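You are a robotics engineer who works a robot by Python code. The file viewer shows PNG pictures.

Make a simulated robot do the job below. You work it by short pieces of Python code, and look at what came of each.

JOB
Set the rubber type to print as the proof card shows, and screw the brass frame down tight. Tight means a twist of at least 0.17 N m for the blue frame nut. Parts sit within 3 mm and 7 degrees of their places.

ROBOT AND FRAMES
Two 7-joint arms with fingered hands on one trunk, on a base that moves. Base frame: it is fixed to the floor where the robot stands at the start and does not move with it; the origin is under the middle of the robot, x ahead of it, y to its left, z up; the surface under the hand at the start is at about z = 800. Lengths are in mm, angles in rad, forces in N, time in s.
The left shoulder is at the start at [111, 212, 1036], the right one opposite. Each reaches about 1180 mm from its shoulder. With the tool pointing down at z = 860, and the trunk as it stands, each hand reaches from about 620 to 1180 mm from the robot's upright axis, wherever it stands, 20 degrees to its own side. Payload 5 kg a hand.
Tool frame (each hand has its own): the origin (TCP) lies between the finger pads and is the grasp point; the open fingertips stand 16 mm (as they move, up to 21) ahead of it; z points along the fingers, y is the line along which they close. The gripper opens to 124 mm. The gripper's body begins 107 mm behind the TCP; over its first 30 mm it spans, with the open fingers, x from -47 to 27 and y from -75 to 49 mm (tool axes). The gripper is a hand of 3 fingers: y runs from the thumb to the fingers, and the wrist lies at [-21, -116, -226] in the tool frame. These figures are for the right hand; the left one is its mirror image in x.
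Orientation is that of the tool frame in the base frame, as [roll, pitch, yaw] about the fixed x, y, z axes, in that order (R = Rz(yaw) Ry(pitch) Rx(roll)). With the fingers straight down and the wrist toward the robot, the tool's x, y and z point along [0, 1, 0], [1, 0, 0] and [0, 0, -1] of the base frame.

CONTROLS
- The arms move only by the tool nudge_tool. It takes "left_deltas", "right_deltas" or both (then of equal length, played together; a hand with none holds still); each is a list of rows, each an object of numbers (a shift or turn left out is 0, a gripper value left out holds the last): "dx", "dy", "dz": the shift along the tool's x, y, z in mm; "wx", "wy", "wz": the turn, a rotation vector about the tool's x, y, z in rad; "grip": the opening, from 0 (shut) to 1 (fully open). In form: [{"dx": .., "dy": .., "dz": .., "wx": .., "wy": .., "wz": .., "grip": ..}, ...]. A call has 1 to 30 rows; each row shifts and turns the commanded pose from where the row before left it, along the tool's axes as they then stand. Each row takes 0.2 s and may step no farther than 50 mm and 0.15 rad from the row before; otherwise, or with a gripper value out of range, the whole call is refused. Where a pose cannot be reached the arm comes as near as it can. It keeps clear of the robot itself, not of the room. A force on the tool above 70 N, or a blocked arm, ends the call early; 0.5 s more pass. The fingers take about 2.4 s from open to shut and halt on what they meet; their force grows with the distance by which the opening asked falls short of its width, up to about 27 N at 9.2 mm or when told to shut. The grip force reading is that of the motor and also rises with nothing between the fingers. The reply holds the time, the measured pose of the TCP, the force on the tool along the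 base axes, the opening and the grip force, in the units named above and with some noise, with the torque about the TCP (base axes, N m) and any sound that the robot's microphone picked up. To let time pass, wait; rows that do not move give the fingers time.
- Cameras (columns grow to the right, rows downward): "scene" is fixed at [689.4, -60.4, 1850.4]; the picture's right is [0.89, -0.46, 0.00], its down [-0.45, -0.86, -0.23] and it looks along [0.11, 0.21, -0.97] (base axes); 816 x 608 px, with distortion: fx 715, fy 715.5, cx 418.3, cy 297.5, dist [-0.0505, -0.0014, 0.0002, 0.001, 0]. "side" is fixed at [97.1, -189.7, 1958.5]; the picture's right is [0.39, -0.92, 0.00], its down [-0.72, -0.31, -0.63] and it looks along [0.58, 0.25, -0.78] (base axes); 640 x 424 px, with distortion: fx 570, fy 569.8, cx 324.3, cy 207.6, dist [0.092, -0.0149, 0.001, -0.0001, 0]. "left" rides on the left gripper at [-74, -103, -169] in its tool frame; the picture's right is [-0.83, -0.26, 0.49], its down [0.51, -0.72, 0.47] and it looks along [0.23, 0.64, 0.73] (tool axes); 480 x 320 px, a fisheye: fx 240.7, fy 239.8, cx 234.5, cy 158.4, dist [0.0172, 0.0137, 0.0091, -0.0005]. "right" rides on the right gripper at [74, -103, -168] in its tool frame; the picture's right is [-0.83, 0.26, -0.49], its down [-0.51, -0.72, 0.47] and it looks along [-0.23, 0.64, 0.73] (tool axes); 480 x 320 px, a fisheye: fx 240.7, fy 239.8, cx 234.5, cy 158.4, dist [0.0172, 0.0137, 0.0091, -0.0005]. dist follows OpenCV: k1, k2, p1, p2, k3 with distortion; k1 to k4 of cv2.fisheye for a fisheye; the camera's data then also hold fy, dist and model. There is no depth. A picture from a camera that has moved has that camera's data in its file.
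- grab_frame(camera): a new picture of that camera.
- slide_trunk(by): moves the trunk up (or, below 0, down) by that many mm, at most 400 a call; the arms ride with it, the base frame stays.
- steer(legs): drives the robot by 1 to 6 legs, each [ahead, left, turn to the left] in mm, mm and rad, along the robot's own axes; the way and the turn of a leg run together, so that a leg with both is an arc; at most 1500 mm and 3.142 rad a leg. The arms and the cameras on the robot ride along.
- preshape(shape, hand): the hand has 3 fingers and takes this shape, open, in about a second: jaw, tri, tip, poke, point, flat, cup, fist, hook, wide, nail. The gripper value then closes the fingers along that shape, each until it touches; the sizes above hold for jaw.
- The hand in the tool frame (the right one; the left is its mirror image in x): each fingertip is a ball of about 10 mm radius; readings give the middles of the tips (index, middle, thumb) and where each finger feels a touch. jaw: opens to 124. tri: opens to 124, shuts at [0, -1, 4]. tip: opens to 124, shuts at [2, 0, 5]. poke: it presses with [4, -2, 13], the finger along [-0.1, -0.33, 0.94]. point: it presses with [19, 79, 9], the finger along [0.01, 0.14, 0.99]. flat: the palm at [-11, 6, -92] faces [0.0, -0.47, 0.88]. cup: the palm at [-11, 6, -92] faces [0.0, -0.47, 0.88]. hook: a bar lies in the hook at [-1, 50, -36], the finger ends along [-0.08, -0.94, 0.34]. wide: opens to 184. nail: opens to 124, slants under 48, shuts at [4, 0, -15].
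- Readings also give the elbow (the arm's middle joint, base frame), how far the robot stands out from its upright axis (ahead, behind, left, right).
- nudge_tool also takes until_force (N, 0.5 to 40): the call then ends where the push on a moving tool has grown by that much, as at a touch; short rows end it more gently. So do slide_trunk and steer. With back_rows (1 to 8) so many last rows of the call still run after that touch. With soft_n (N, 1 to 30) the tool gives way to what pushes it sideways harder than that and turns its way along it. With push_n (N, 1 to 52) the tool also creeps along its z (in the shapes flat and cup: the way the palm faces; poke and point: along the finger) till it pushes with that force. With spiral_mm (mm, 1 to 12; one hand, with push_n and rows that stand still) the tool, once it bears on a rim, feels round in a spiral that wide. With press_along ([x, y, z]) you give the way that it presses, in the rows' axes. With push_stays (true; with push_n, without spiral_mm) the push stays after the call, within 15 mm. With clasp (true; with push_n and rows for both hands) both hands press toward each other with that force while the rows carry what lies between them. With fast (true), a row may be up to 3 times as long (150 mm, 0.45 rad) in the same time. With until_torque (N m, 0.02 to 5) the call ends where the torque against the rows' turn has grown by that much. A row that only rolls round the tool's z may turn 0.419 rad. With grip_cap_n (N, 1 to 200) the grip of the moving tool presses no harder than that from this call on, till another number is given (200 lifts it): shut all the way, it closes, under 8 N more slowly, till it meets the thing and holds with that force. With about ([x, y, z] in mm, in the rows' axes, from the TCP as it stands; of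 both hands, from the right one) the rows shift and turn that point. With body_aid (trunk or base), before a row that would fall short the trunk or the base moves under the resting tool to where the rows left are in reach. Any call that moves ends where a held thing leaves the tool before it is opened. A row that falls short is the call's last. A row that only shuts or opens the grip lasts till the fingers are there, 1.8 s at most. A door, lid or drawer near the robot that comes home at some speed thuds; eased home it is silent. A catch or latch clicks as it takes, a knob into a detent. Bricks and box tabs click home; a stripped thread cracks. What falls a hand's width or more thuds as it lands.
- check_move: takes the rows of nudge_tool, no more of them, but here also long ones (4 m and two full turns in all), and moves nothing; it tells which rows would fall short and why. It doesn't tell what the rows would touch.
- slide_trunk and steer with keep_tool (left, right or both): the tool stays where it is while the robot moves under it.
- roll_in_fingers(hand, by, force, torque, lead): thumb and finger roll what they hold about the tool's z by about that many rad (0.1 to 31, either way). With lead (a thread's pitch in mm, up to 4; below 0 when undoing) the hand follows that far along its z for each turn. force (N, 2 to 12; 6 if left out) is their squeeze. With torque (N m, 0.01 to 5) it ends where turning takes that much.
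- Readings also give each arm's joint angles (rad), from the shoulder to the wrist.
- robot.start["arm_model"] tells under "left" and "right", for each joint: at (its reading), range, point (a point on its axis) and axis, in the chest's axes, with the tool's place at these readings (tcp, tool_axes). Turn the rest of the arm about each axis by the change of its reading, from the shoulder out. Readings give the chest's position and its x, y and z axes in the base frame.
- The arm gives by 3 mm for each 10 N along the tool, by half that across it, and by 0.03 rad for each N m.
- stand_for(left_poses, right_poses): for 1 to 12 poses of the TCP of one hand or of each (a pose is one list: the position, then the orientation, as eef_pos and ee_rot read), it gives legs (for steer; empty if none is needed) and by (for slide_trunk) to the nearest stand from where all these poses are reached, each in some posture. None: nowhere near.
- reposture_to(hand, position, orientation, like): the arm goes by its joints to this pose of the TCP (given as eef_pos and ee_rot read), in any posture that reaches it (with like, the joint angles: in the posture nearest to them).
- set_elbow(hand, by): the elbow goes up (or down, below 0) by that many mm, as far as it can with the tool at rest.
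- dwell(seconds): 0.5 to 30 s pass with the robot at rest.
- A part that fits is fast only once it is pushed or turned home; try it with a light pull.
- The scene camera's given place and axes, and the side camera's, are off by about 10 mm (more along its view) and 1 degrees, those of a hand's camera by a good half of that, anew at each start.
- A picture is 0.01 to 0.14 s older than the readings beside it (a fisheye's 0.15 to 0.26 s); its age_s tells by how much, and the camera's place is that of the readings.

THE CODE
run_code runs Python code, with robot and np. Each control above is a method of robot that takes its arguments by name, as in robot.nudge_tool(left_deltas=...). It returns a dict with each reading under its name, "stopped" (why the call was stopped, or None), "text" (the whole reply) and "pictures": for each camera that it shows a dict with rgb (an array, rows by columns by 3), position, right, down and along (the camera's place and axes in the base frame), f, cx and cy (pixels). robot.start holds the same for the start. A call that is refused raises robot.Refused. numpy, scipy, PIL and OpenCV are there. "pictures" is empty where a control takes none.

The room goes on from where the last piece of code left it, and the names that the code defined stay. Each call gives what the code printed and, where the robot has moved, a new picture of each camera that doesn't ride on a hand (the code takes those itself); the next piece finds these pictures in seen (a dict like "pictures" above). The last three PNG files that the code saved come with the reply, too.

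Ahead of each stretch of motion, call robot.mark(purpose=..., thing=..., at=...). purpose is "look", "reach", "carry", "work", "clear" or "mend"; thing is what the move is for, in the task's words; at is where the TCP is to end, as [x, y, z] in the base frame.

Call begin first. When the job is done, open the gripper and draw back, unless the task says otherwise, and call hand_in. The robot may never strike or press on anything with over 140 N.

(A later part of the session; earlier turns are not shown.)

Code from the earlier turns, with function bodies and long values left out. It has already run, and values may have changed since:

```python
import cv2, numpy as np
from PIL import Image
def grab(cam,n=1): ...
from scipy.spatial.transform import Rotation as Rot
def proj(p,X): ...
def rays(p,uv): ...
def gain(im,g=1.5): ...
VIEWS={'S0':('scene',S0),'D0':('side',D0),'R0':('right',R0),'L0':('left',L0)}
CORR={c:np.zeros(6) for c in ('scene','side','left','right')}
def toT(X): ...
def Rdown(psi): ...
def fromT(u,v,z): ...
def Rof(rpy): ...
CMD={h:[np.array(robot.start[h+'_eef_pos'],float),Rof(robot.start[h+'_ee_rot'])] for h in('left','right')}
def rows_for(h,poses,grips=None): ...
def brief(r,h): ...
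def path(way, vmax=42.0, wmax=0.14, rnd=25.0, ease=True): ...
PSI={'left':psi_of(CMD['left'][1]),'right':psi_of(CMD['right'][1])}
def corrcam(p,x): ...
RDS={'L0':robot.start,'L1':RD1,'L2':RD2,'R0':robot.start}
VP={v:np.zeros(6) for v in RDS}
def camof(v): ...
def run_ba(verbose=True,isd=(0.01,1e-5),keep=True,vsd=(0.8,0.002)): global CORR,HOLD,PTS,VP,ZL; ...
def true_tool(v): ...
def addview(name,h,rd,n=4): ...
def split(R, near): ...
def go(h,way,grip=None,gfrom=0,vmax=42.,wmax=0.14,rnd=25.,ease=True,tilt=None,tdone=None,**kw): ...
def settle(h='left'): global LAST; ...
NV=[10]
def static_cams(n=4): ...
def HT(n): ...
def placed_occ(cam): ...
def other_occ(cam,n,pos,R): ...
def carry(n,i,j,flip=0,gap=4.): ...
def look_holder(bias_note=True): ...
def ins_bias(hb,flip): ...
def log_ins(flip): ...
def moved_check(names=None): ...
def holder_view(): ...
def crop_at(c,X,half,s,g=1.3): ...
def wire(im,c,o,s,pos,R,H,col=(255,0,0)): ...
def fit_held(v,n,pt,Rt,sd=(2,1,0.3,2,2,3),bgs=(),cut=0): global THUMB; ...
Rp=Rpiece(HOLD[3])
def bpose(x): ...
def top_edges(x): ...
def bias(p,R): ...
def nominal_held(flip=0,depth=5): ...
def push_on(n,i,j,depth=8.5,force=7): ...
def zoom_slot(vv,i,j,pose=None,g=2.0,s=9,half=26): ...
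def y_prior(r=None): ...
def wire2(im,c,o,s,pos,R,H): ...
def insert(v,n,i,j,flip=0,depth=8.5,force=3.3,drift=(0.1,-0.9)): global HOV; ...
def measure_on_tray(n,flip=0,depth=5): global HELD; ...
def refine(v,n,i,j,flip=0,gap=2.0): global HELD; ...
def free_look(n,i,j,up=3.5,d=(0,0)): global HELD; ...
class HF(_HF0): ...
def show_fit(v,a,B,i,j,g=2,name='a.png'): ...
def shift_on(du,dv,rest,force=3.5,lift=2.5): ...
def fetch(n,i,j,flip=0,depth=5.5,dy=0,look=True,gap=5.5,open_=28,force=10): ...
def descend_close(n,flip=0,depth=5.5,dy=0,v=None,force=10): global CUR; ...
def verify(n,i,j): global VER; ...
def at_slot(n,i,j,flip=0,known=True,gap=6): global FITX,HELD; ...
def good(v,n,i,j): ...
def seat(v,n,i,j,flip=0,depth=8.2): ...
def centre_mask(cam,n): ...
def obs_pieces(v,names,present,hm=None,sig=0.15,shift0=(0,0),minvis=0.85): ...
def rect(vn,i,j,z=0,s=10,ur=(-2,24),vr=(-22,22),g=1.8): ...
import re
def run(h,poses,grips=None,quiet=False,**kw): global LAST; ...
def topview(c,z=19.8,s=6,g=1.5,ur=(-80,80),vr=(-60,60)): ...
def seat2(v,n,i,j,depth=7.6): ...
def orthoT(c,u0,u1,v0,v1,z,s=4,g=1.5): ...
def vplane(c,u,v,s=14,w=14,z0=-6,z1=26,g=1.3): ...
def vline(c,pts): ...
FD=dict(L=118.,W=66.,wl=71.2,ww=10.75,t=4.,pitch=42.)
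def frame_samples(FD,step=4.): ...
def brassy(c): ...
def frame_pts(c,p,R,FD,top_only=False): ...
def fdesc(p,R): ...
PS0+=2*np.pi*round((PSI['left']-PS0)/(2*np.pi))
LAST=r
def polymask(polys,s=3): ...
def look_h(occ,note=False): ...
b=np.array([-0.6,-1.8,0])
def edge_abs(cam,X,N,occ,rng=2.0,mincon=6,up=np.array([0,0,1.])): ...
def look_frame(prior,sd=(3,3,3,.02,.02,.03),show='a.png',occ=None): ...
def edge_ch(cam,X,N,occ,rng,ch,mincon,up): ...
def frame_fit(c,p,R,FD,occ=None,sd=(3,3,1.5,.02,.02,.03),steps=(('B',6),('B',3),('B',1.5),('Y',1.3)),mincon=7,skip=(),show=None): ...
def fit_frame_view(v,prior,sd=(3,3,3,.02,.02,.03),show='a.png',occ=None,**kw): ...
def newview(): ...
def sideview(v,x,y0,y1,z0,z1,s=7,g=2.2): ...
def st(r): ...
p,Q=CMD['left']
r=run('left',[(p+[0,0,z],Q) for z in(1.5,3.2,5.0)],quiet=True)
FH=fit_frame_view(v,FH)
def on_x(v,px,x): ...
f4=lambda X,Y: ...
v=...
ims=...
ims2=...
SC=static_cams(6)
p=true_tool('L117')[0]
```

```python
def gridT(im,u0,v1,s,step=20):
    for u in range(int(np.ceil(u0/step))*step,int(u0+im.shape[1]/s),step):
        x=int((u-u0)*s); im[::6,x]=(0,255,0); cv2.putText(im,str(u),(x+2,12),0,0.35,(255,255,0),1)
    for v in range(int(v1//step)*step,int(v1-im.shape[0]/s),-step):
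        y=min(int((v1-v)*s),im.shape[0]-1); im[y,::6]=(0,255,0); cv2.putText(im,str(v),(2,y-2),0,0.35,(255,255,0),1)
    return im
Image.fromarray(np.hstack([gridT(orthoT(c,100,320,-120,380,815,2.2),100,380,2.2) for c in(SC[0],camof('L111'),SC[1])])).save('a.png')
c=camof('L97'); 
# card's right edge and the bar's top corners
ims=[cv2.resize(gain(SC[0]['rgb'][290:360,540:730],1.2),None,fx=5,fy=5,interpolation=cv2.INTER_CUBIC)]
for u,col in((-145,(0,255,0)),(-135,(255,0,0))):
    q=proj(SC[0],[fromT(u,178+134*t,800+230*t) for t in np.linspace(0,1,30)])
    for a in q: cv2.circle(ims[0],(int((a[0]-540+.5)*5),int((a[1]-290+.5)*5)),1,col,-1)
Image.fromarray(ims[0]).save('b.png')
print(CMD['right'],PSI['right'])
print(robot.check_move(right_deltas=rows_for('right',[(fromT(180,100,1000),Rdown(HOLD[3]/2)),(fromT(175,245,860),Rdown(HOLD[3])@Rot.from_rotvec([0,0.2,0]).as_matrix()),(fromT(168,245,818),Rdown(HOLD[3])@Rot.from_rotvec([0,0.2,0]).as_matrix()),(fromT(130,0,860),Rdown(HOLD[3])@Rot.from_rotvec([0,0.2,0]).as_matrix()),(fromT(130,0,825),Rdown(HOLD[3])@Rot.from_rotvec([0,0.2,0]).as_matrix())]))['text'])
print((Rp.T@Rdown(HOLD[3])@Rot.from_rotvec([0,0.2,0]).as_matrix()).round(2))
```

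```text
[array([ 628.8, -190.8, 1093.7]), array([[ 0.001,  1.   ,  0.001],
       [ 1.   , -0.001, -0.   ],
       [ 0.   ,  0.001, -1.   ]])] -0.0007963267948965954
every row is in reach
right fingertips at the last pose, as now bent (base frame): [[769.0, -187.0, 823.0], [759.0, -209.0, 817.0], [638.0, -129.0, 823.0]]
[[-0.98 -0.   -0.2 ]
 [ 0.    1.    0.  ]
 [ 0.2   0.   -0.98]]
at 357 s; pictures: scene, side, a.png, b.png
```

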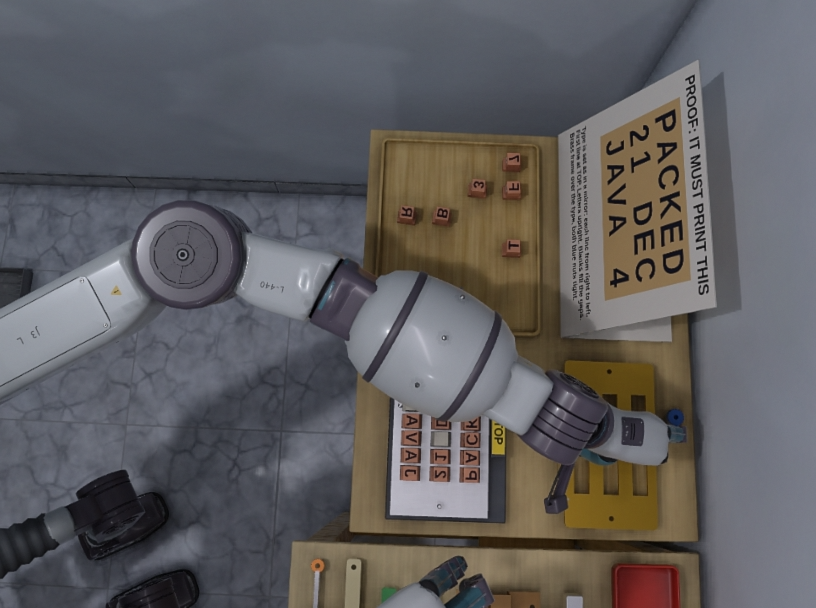

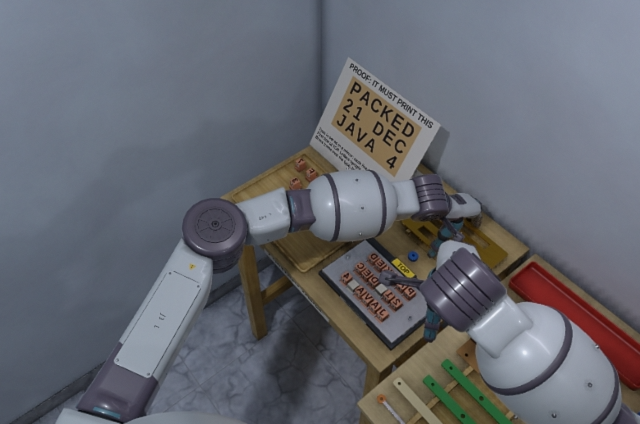

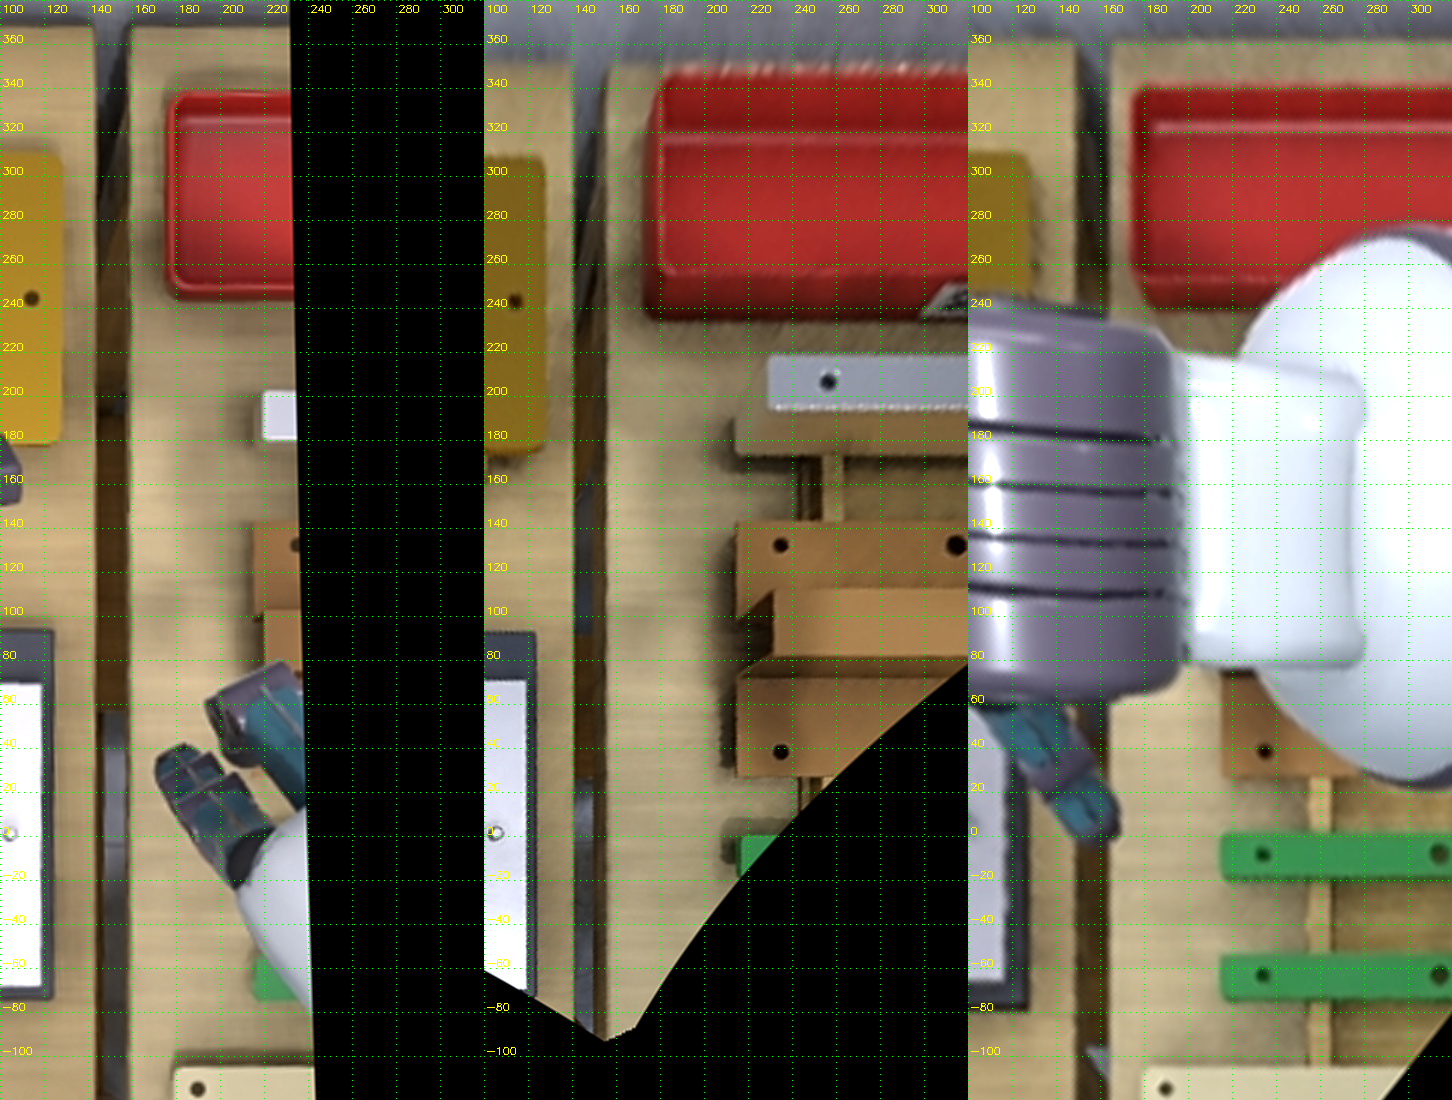

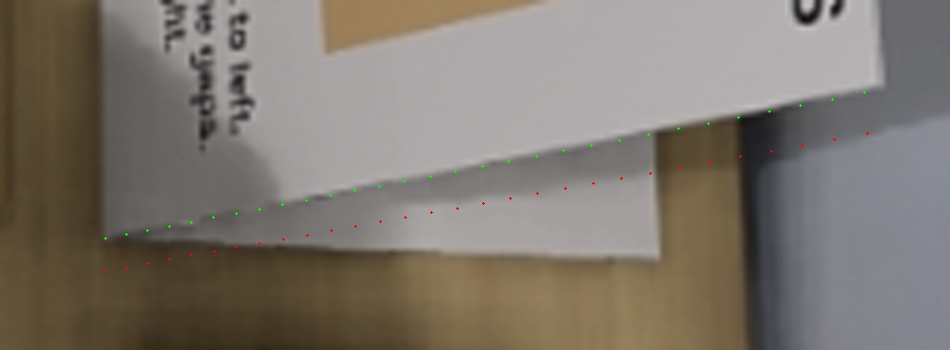

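```python
p,R=true_tool('L117'); print(toT(p))
ims=[]
for z in(900,935,975):
    ims.append(gridT(orthoT(SC[0],-80,80,100,350,z,3,1.3),-80,350,3,10))
Image.fromarray(np.hstack(ims)).save('a.png')
Image.fromarray(np.hstack([gridT(orthoT(c,-170,-100,-90,110,818,4,1.6),-170,110,4,10) for c in(SC[0],camof('L110'),camof('L104'),camof('L100'))])).save('b.png')
```

```text
[[ 12.069 245.945 818.9  ]]
at 357 s; pictures: a.png, b.png
```

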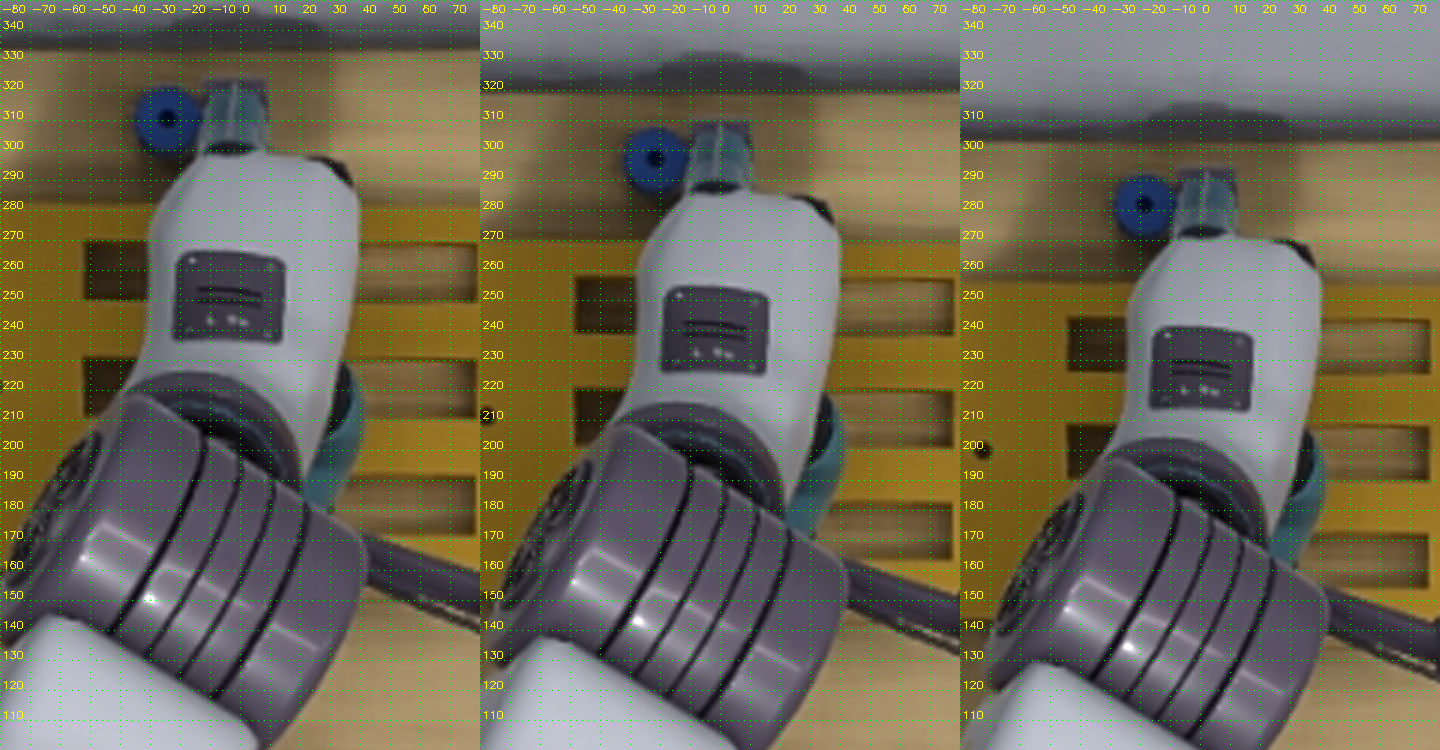

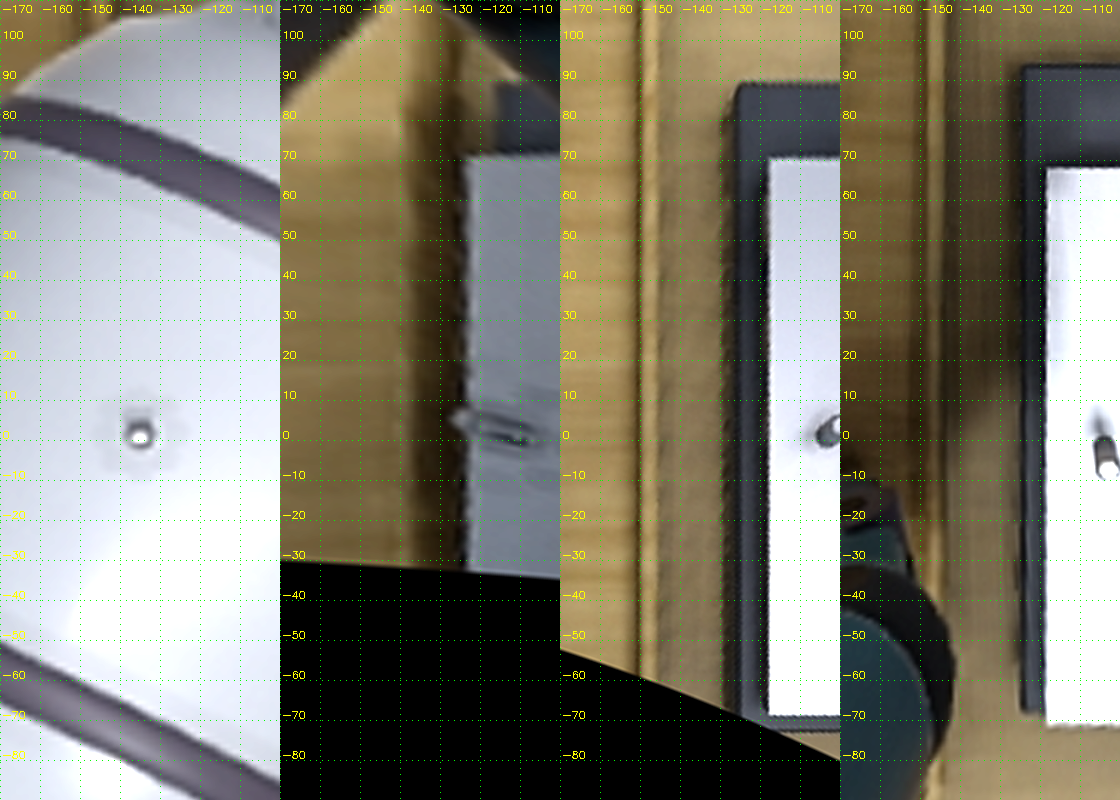

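```python
robot.mark(purpose='mend',thing='brass frame',at=[float(x) for x in fromT(12,221,816)])
p,Q=CMD['left']
r=run('left',[(p+Rp@np.array(s),Q) for s in((0,-1,-2.5),(0,-5,-3.5),(0,-11,-3.5),(0,-17,-3.5),(0,-22,-3.5),(0,-24.5,-3.5))],until_force=12); print(st(r))
if not r['stopped']:
    p,Q=CMD['left']
    r=run('left',[(p+Rp@[1.5,0,0],Q),(p+Rp@[1.5,0,0],Q)],[0.79,None],quiet=True); print(st(r))
    if r['left_finger_gap']<138: r=run('left',[tuple(CMD['left'])],[0.79],quiet=True); print(st(r))
    robot.mark(purpose='reach',thing='brass frame',at=[float(x) for x in fromT(-125,219,818)])
    go('left',[(np.r_[CMD['left'][0][:2],850],PS0),(fromT(-45,217,862),PS0)],rnd=14,tilt=[0,0.12,0],tdone=(0.45,1))
    r=robot.preshape(shape='tip',hand='left'); LAST=r; print(brief(r,'left'),r['left_fingertips'])
    SC=static_cams(4); Image.fromarray(np.hstack([gridT(orthoT(c,-160,190,110,350,817.8,2),-160,350,2) for c in(SC[0],SC[2])])).save('a.png')
```

```text
left t=358.9 pos [ 954.  -162.2  820.4] rot [3.105 0.    1.085] F [2.5, -1.8, 7.6] T [-0.08, -0.01, 0.01] gap 117.2 gf 18.0 stop None err [ 0.1 -3.6  4.4]
F [2.5, -1.8, 7.6] T [-0.08, -0.01, 0.01] gap 117.2 gf 18.0 tips [[-7.2, 70.5, 4.8], [16.3, 72.0, 5.3], [0.2, -74.2, 0.8]] touch [[-7.9, 65.1, 5.2], [15.8, 64.9, 5.0], [-0.1, -66.9, 0.1]]
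F [0.4, -0.3, 1.6] T [-0.03, -0.06, 0.01] gap 126.7 gf 0.0 tips [[-8.1, 75.0, 1.6], [15.5, 74.9, 2.6], [0.1, -78.3, -0.3]] touch [[-7.9, 65.4, 0.5], None, [-1.4, -66.7, -3.9]]
F [0.17, -0.01, 0.2] T [0.0, 0.01, -0.02] gap 147.6 gf 0.2 tips [[-8.7, 82.1, -3.1], [15.2, 81.5, -2.3], [-0.2, -83.5, -3.9]] touch None
left t=362.2 pos [ 976.  -109.7  862.3] rot [-3.137 -0.114  1.086] F [-0.7, -0.2, -0.4] T [0.0, -0.03, -0.05] gap 145.9 gf 0.1 stop None err [ 0.6 -1.3  0.3]
left t=363.1 pos [ 975.9 -109.9  862.2] rot [-3.139 -0.116  1.088] F [-0.8, 0.3, 0.0] T [0.0, 0.01, -0.02] gap 111.0 gf 0.1 stop None [[-0.2, 70.9, 3.6], [13.5, -3.5, -54.9], [-0.3, -71.2, 1.7]]
at 369 s; pictures: scene, side, a.png
```

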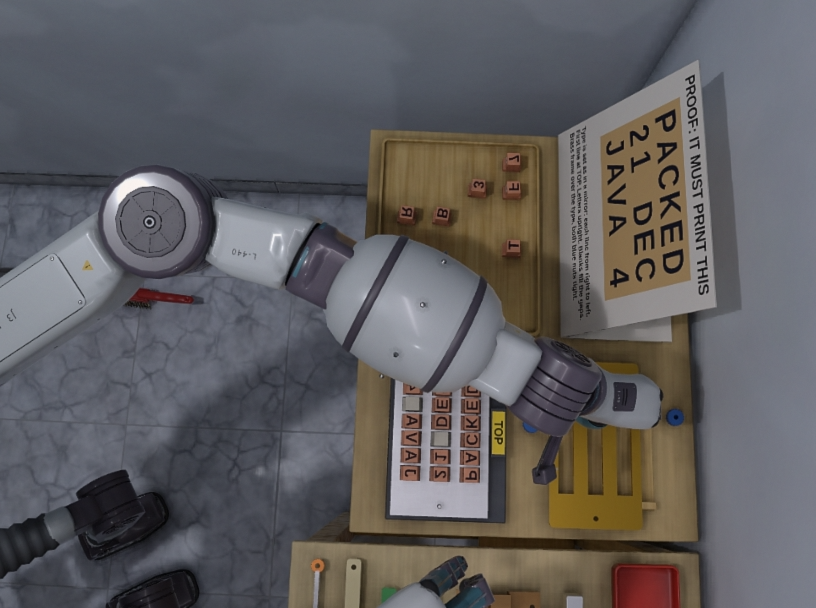

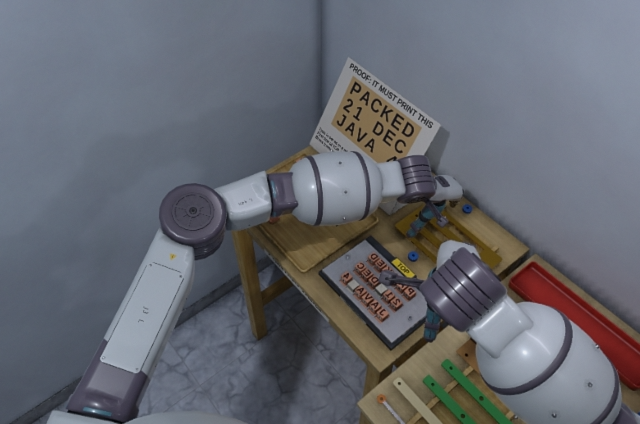

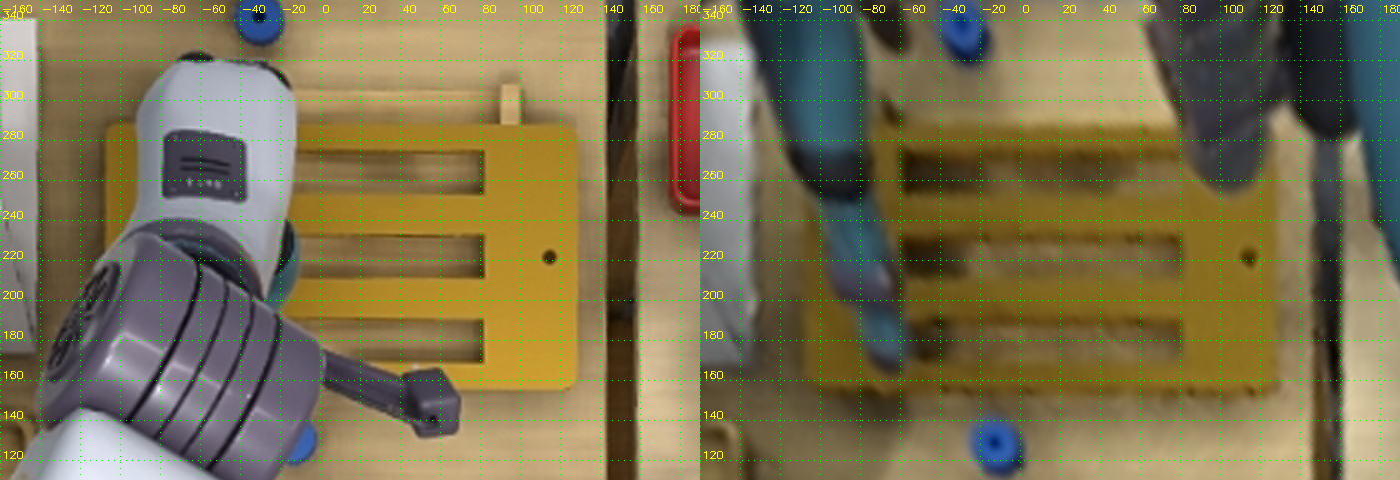

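```python
def plan(h,way,n,tilt=None,tdone=(0,1),rnd=25.):
    a0,t0=split(CMD[h][1],PSI[h]); t1=t0 if tilt is None else np.array(tilt,float)
    ps=path([(CMD[h][0],a0)]+[(np.array(p,float),a) for p,a in way],1.5,0.005*1.0,rnd,False) if False else None
    W=[(CMD[h][0],a0)]+[(np.array(p,float),a) for p,a in way]
    L=sum(np.linalg.norm(b[0]-a[0]) for a,b in zip(W[:-1],W[1:])); vm=max(L/150,0.05)
    dense=[(CMD[h][0],Rdown(a0))]+path(W,vm,vm*0.14/42,rnd,False)
    w=np.array([min(1,(0.4,0.75,1)[min(k,2)],(0.3,0.65,1)[min(n-1-k,2)]) for k in range(n)]); s=np.cumsum(w)/w.sum(); out=[]
    for t in s:
        f=t*(len(dense)-1); k=min(int(f),len(dense)-2); f-=k; (a,A),(b,B)=dense[k],dense[k+1]
        R=A@Rot.from_rotvec(f*Rot.from_matrix(A.T@B).as_rotvec()).as_matrix()
        out.append((a+f*(b-a),R@Rot.from_rotvec(t0+(t1-t0)*np.clip((t-tdone[0])/(tdone[1]-tdone[0]),0,1)).as_matrix()))
    return out
def run2(pl,pr,gl=None,gr=None,quiet=False,**kw):
    global LAST
    st0={h:tuple(CMD[h]) for h in('left','right')}
    r=robot.nudge_tool(left_deltas=rows_for('left',pl,gl),right_deltas=rows_for('right',pr,gr),**kw); LAST=r
    for h,ps in(('left',pl),('right',pr)):
        m=np.array(r[h+'_eef_pos'],float)
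        if r['stopped'] and 'lies on the row' in r['stopped']:
            allp=[st0[h]]+list(ps); k=int(re.search(r'row (\d+)',r['stopped']).group(1)); (a,A),(b,B)=allp[k-1],allp[k]
            t=(m-a)@(b-a)/max((b-a)@(b-a),1e-9) if np.linalg.norm(b-a)>0.3 else 0.5
            CMD[h]=[a+t*(b-a),A@Rot.from_rotvec(np.clip(t,0,1)*Rot.from_matrix(A.T@B).as_rotvec()).as_matrix()]
        elif r['stopped'] or 'push_n' in kw: CMD[h]=[m,Rof(r[h+'_ee_rot'])]
        else: CMD[h]=[ps[-1][0].copy(),ps[-1][1].copy()]
        PSI[h]=split(CMD[h][1],PSI[h])[0]
    if not quiet: st2(r)
    return r
def st2(r):
    print('t',r['t'],'stop',r['stopped'],r.get('sound',''))
    for h in('left','right'):
        m=np.array(r[h+'_eef_pos'],float); F=Rp.T@np.array(r.get(h+'_mean force',r[h+'_contact_force']))
        print(' ',h,toT(m)[0].round(1),'err',(Rp.T@(m-CMD[h][0])).round(1),'F',F.round(1),'T',(Rp.T@r[h+'_torque']).round(2),'gap',r[h+'_finger_gap'],[r[h+'_fingertips'][k] for k in(0,2)],r.get(h+'_touch'))
robot.mark(purpose='reach',thing='brass frame',at=[float(x) for x in fromT(160,222,818)])
r=robot.preshape(shape='tip',hand='right')
n=14
pl=plan('left',[(fromT(-122,222,860)-b,PS0),(fromT(-126,222,838)-b,PS0)],n,tilt=[0,0.35,0],tdone=(0,0.45),rnd=14)
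pr=plan('right',[(fromT(172,200,905),PS0),(fromT(164,222,850),PS0)],n,tilt=[0,0.175,0],tdone=(0.2,0.9),rnd=40)
t=robot.check_move(left_deltas=rows_for('left',pl),right_deltas=rows_for('right',pr))['text']; print(t)
if 'fall' not in t:
    r=run2(pl,pr,[26/124]*n,[26/124]*n); settle(); st2(LAST)
    v=newview(); addview('R1','right',LAST,4)
    Image.fromarray(np.vstack([cv2.resize(gain(VIEWS[k][1]['rgb'],1.3),None,fx=2.2,fy=2.2,interpolation=cv2.INTER_CUBIC) for k in(v,'R1')])).save('a.png')
```

```text
every row is in reach
left fingertips at the last pose, as now bent (base frame): [[1081.0, -71.0, 834.0], [1011.0, -43.0, 894.0], [954.0, -5.0, 836.0]]
right fingertips at the last pose, as now bent (base frame): [[942.0, -325.0, 846.0], [868.0, -314.0, 904.0], [819.0, -262.0, 848.0]]
t 374.2 stop None 
  left [-124.9  224.   836. ] err [ 3.   2.3 -2. ] F [0.1 0.6 0. ] T [ 0.05  0.01 -0.01] gap 25.5 [[-1.9, 21.8, 5.5], [0.3, -25.0, 3.7]] None
  right [163.5 221.1 848.1] err [-0.5 -0.9 -1.9] F [-0.1  0.  -0.2] T [ 0.    0.   -0.03] gap 26.7 [[2.3, 23.0, 4.8], [-0.3, -23.5, 3.1]] None
t 374.7 stop None 
  left [-124.9  223.7  836.4] err [ 3.   2.  -1.6] F [-0.1 -0.   0. ] T [ 0.01 -0.02 -0.02] gap 25.5 [[-1.9, 21.8, 5.5], [0.3, -25.0, 3.7]] None
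  right [163.6 220.7 848.4] err [-0.4 -1.3 -1.6] F [ 0.3 -0.3  0.3] T [-0.02 -0.01  0.01] gap 26.7 [[2.3, 23.0, 4.8], [-0.3, -23.5, 3.1]] None
at 375 s; pictures: scene, side, a.png
```

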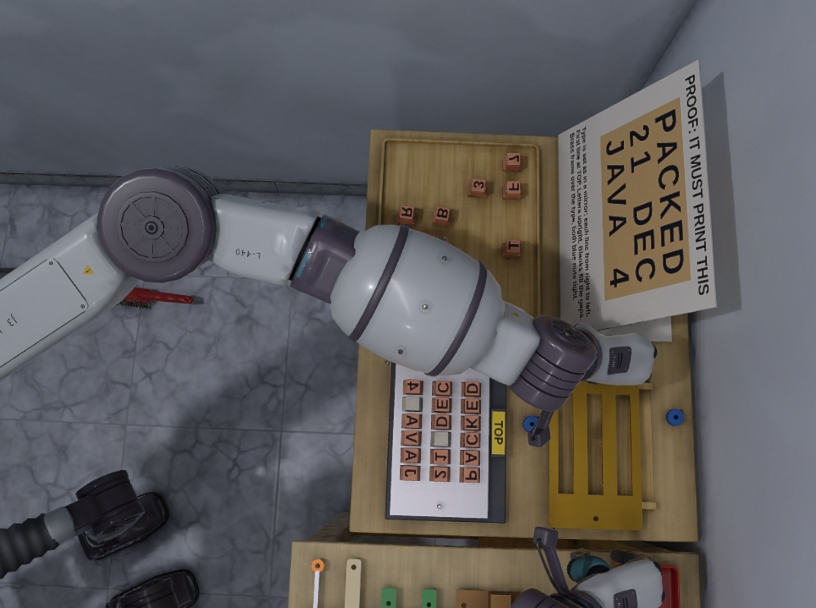

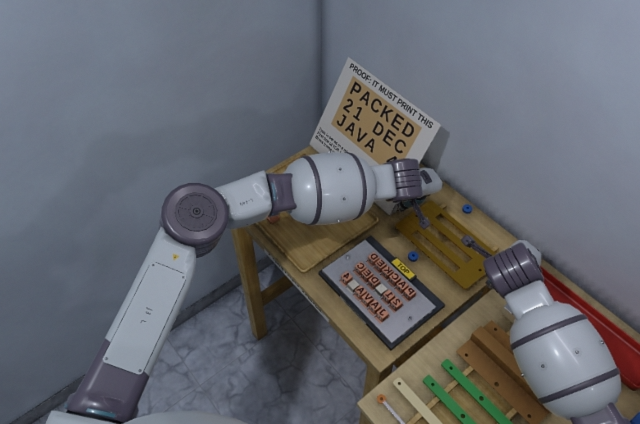

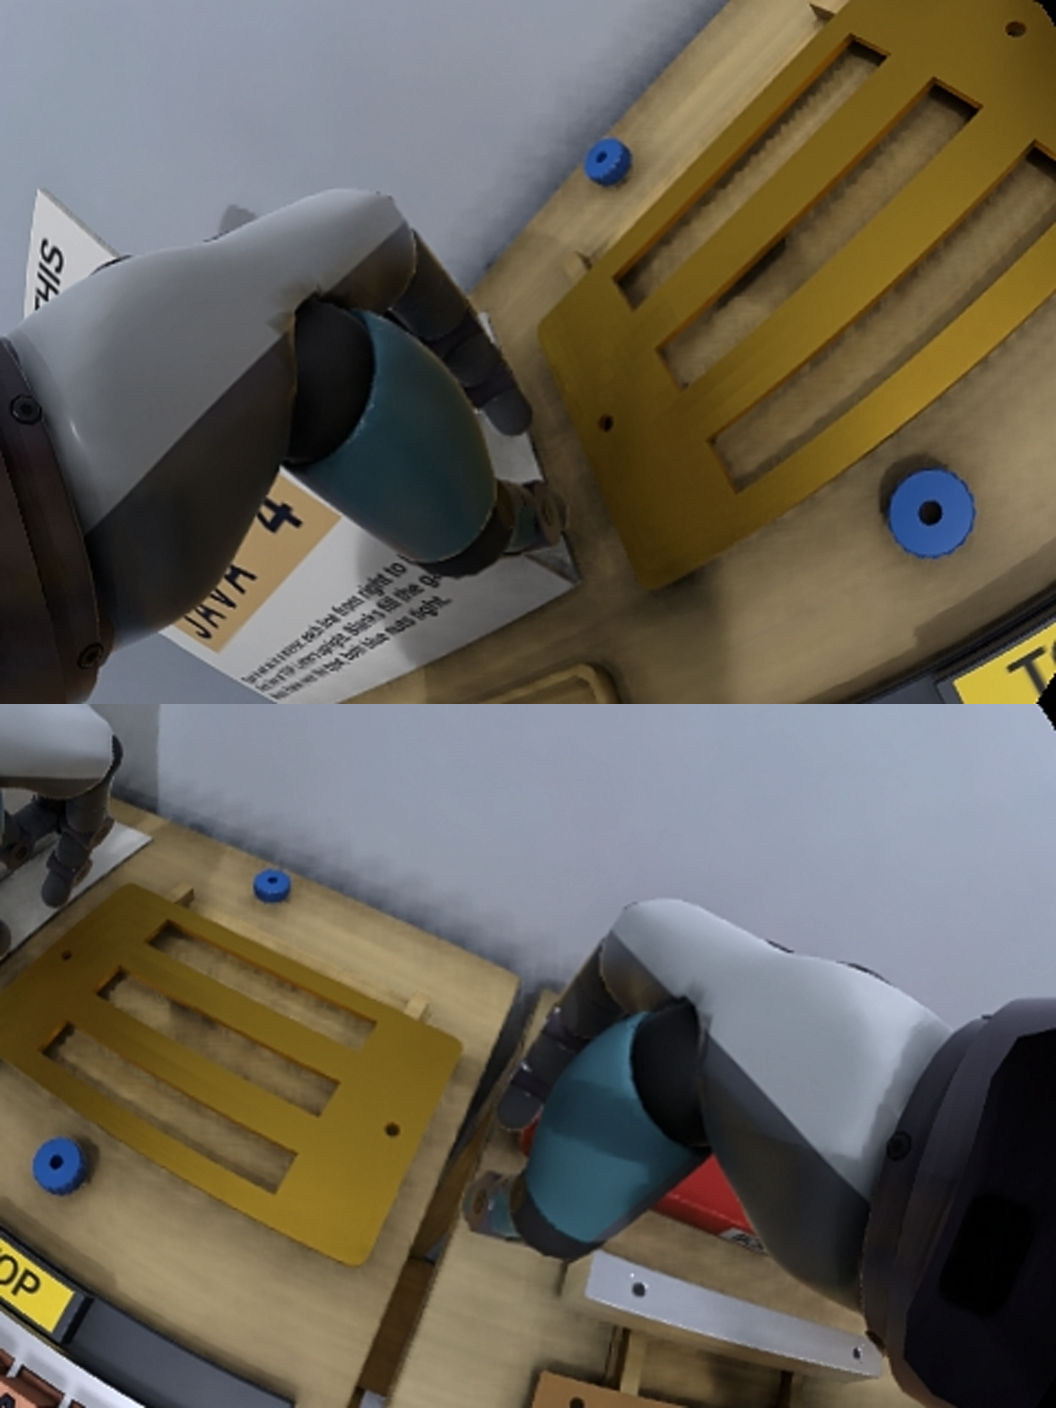

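```python
HML=polymask([[(0,330),(40,180),(200,225),(340,180),(400,190),(480,300),(540,420),(575,520),(560,560),(440,585),(290,470),(110,660),(60,704),(0,704)]],2.2)
HMR=polymask([[(1056,280),(880,260),(670,185),(610,210),(540,310),(490,410),(455,500),(480,540),(560,560),(700,470),(860,600),(1056,704)]],2.2)
def fit_view(v,F,sd=(3,3,3,.02,.02,.03),show=None,**kw):
    h=VIEWS[v][0]; c=camof(v); p,R,info,e,s=frame_fit(c,*F,FD,HML if h=='left' else HMR,sd=sd,**kw)
    if show:
        im=cv2.resize(gain(c['rgb'],1.3),None,fx=2.6,fy=2.6,interpolation=cv2.INTER_CUBIC); t=np.linspace(0,6.28,12)
        P=np.vstack([frame_pts(c,p,R,FD)[0]]+[p+np.c_[sg*104+3.75*np.cos(t),3.75*np.sin(t),0*t]@R.T for sg in(-1,1)])
        for q in proj(c,P): cv2.circle(im,tuple(((q+.5)*2.6-.5).round().astype(int).tolist()),1,(0,255,0),-1)
        Image.fromarray(im).save(show)
    pt,Rt=true_tool(v); print(v,'frame',fdesc(p,R),e,info,'| tips rel. frame',[(R.T@(pt+Rt@RDS[v][h+'_fingertips'][k]-p)).round(1) for k in(0,2)]); return p,R
sc=corrcam(grab('scene',5),CORR['scene'])
p,R,info,e,s=frame_fit(sc,fromT(10.6,222,817.8),Rp,FD,None,sd=(3,3,0.1,.001,.001,.02),steps=(('B',2),('Y',1.3))); print('scene',fdesc(p,R),e); FS=(p,R)
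vL='L%d'%NV[0]
FL=fit_view(vL,FS,show='a.png'); FR=fit_view('R1',FS,show='b.png'); print(CORR['right'],VP['R0'])
```

```text
scene [ 10.98 221.85 817.81] rot [ 0.62 -0.   -0.19] 0.67
L118 frame [ 10.4  223.58 814.44] rot [0.67 0.28 0.15] 0.51 {'far': (47, -0.01), 'left': (10, -0.14), 'near': (36, -0.49), 'wfar': (76, -0.41), 'wleft': (3, 0.24), 'wnear': (80, -0.04)} | tips rel. frame [array([-135.4,   22.5,   15.2]), array([-136.9,  -24.3,   18.2])]
R1 frame [ 10.23 221.71 816.94] rot [ 0.56  0.16 -0.12] 0.37 {'far': (54, 0.05), 'left': (19, -0.06), 'near': (48, -0.75), 'right': (24, 0.03), 'wfar': (83, -0.17), 'wleft': (6, -0.75), 'wnear': (78, -0.1), 'wright': (5, 0.02)} | tips rel. frame [array([150.1,  22.6,  27.3]), array([153.2, -23.9,  29. ])]
[  9.044   2.744 -14.158   0.002  -0.002  -0.004   0.     -0.     -0.   ] [ 0.034 -0.207  0.212  0.    -0.     0.   ]
at 375 s; pictures: a.png, b.png
```

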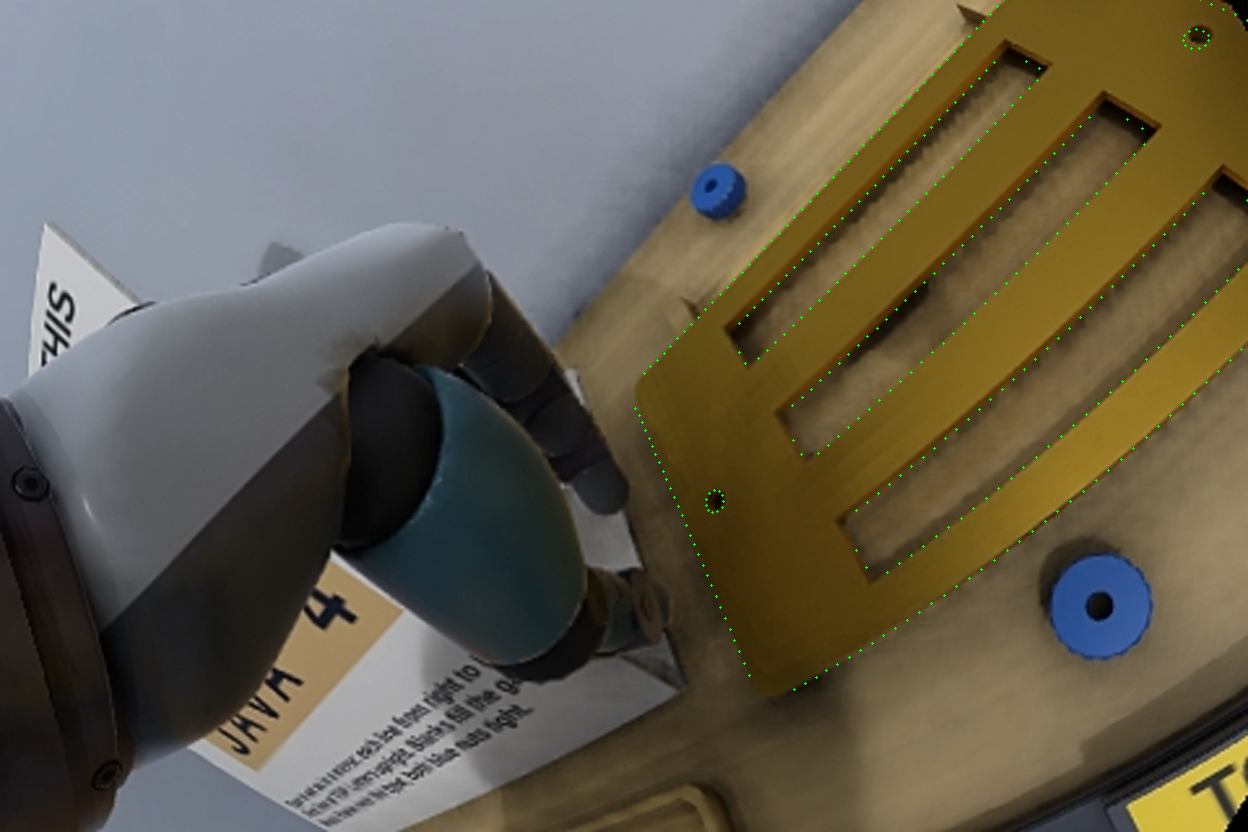

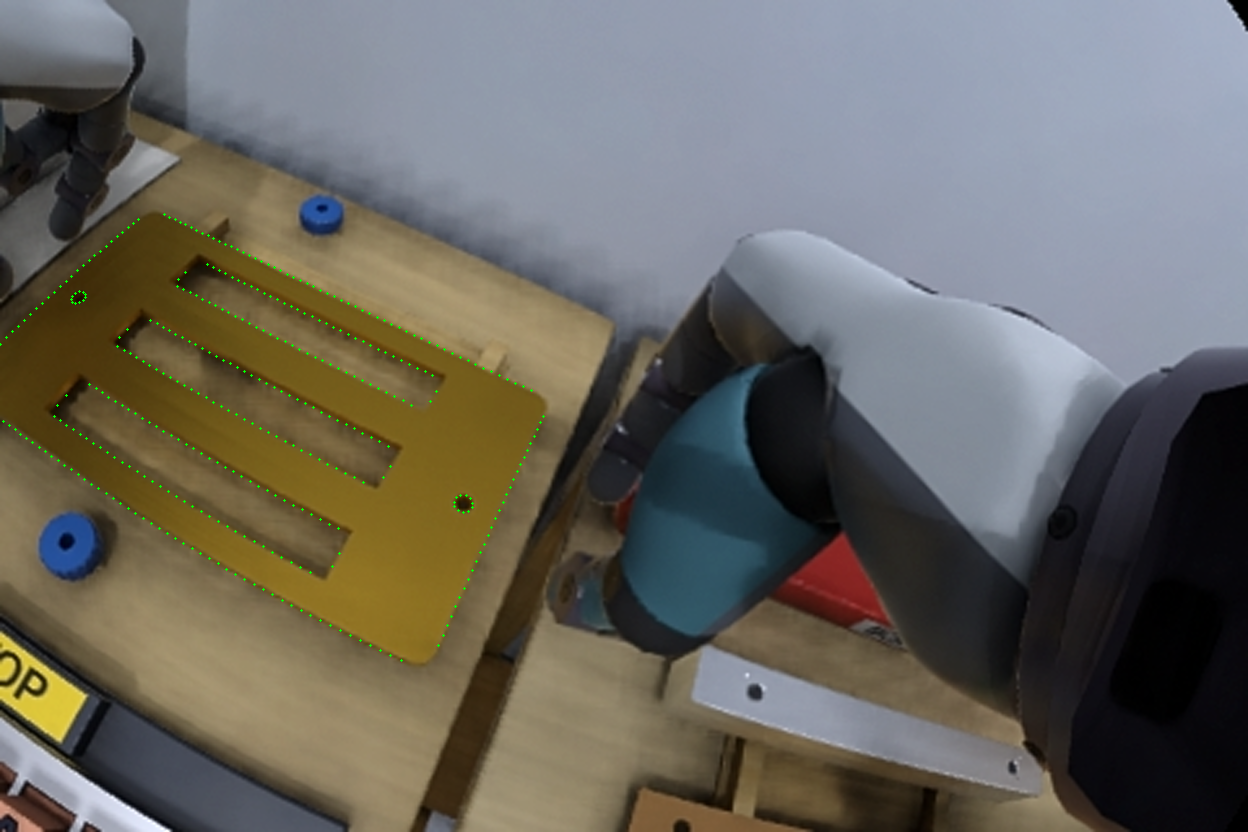

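```python
def pose_seq(h,seq):
    # seq rows: du,dv,dz (table axes), tilt x, tilt y, dpsi  (from the present command)
    p,Q=CMD[h]; a0,t0=split(Q,PSI[h])
    return [(p+Rp@np.array(s[:3],float),Rdown(a0+s[5])@Rot.from_rotvec(t0+[s[3],s[4],0]).as_matrix()) for s in seq]
robot.mark(purpose='reach',thing='brass frame',at=[float(x) for x in fromT(-99,222,818)])
fr=[0.15,0.42,0.68,0.88,1.0]
pl=pose_seq('left',[(1.5*f*f,0.6*f,-19.2*f,-0.04*f,0,0) for f in fr]); pr=pose_seq('right',[(0,0.6*f,-31.3*f,-0.036*f,0,-0.02*f) for f in fr])
r=run2(pl,pr,until_force=4)
if not r['stopped']:
    fr=[0.1,0.22,0.36,0.52,0.68,0.82,0.93,1.0]
    pl=pose_seq('left',[(24.3*f,0,0,0,-0.35*f*(0.6+0.4*f),0) for f in fr])
    r=run('left',pl,until_force=9,quiet=True); settle(); st2(LAST)
    vL=newview(); addview('R2','right',LAST,4)
    F1=(FS[0]+Rp@[18,0,0],Rp); FL=fit_view(vL,F1,show='a.png',sd=(5,3,3,.01,.01,.03)); FR=fit_view('R2',F1,show='b.png',sd=(5,3,3,.01,.01,.03))
```

```text
t 376.5 stop None 
  left [-124.3  223.9  818.2] err [ 2.1  1.6 -0.6] F [ 0.1 -0.2 -0.1] T [-0.05  0.02 -0.02] gap 25.5 [[-1.9, 21.8, 5.5], [0.3, -25.0, 3.7]] [None, None, [-5.0, -28.0, 16.6]]
  right [164.3 221.9 818.5] err [ 0.3 -0.7 -0.2] F [-0.3 -0.4 -0.9] T [-0.    0.01 -0.01] gap 26.7 [[2.3, 23.0, 4.8], [-0.3, -23.5, 3.1]] None
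t 379.0 stop None 
  left [-101.2  224.6  817.8] err [ 0.9  2.3 -1. ] F [-1.7 -0.1 -0.1] T [-0.01  0.03 -0.01] gap 27.4 [[-1.6, 22.7, 5.2], [0.3, -25.0, 3.7]] [[-11.3, 24.2, 1.4], None, [-8.4, -26.9, 6.3]]
  right [164.3 221.9 818.6] err [ 0.3 -0.7 -0.1] F [ 0.3 -0.2  0. ] T [ 0.01 -0.03 -0.02] gap 26.7 [[2.3, 23.0, 4.8], [-0.3, -23.5, 3.1]] None
L119 frame [ 27.79 222.46 817.  ] rot [ 0.16 -0.11 -0.72] 0.67 {'far': (55, 0.03), 'left': (3, 0.03), 'near': (42, -1.0), 'right': (12, 0.14), 'wfar': (68, -0.38), 'wleft': (3, -0.46), 'wnear': (72, -0.11), 'wright': (6, -0.53)} | tips rel. frame [array([-127.7,   23.4,   -3.3]), array([-129. ,  -24.3,   -3.6])]
R2 frame [ 28.65 219.68 817.75] rot [ 0.18 -0.02 -0.59] 0.29 {'far': (54, 0.0), 'left': (17, 0.04), 'near': (42, -0.04), 'right': (29, 0.0), 'wfar': (76, -0.36), 'wleft': (6, -0.36), 'wnear': (84, -0.06), 'wright': (6, -0.02)} | tips rel. frame [array([132.8,  26.7,  -2.9]), array([135.1, -19.8,  -3. ])]
at 379 s; pictures: scene, side, a.png, b.png
```

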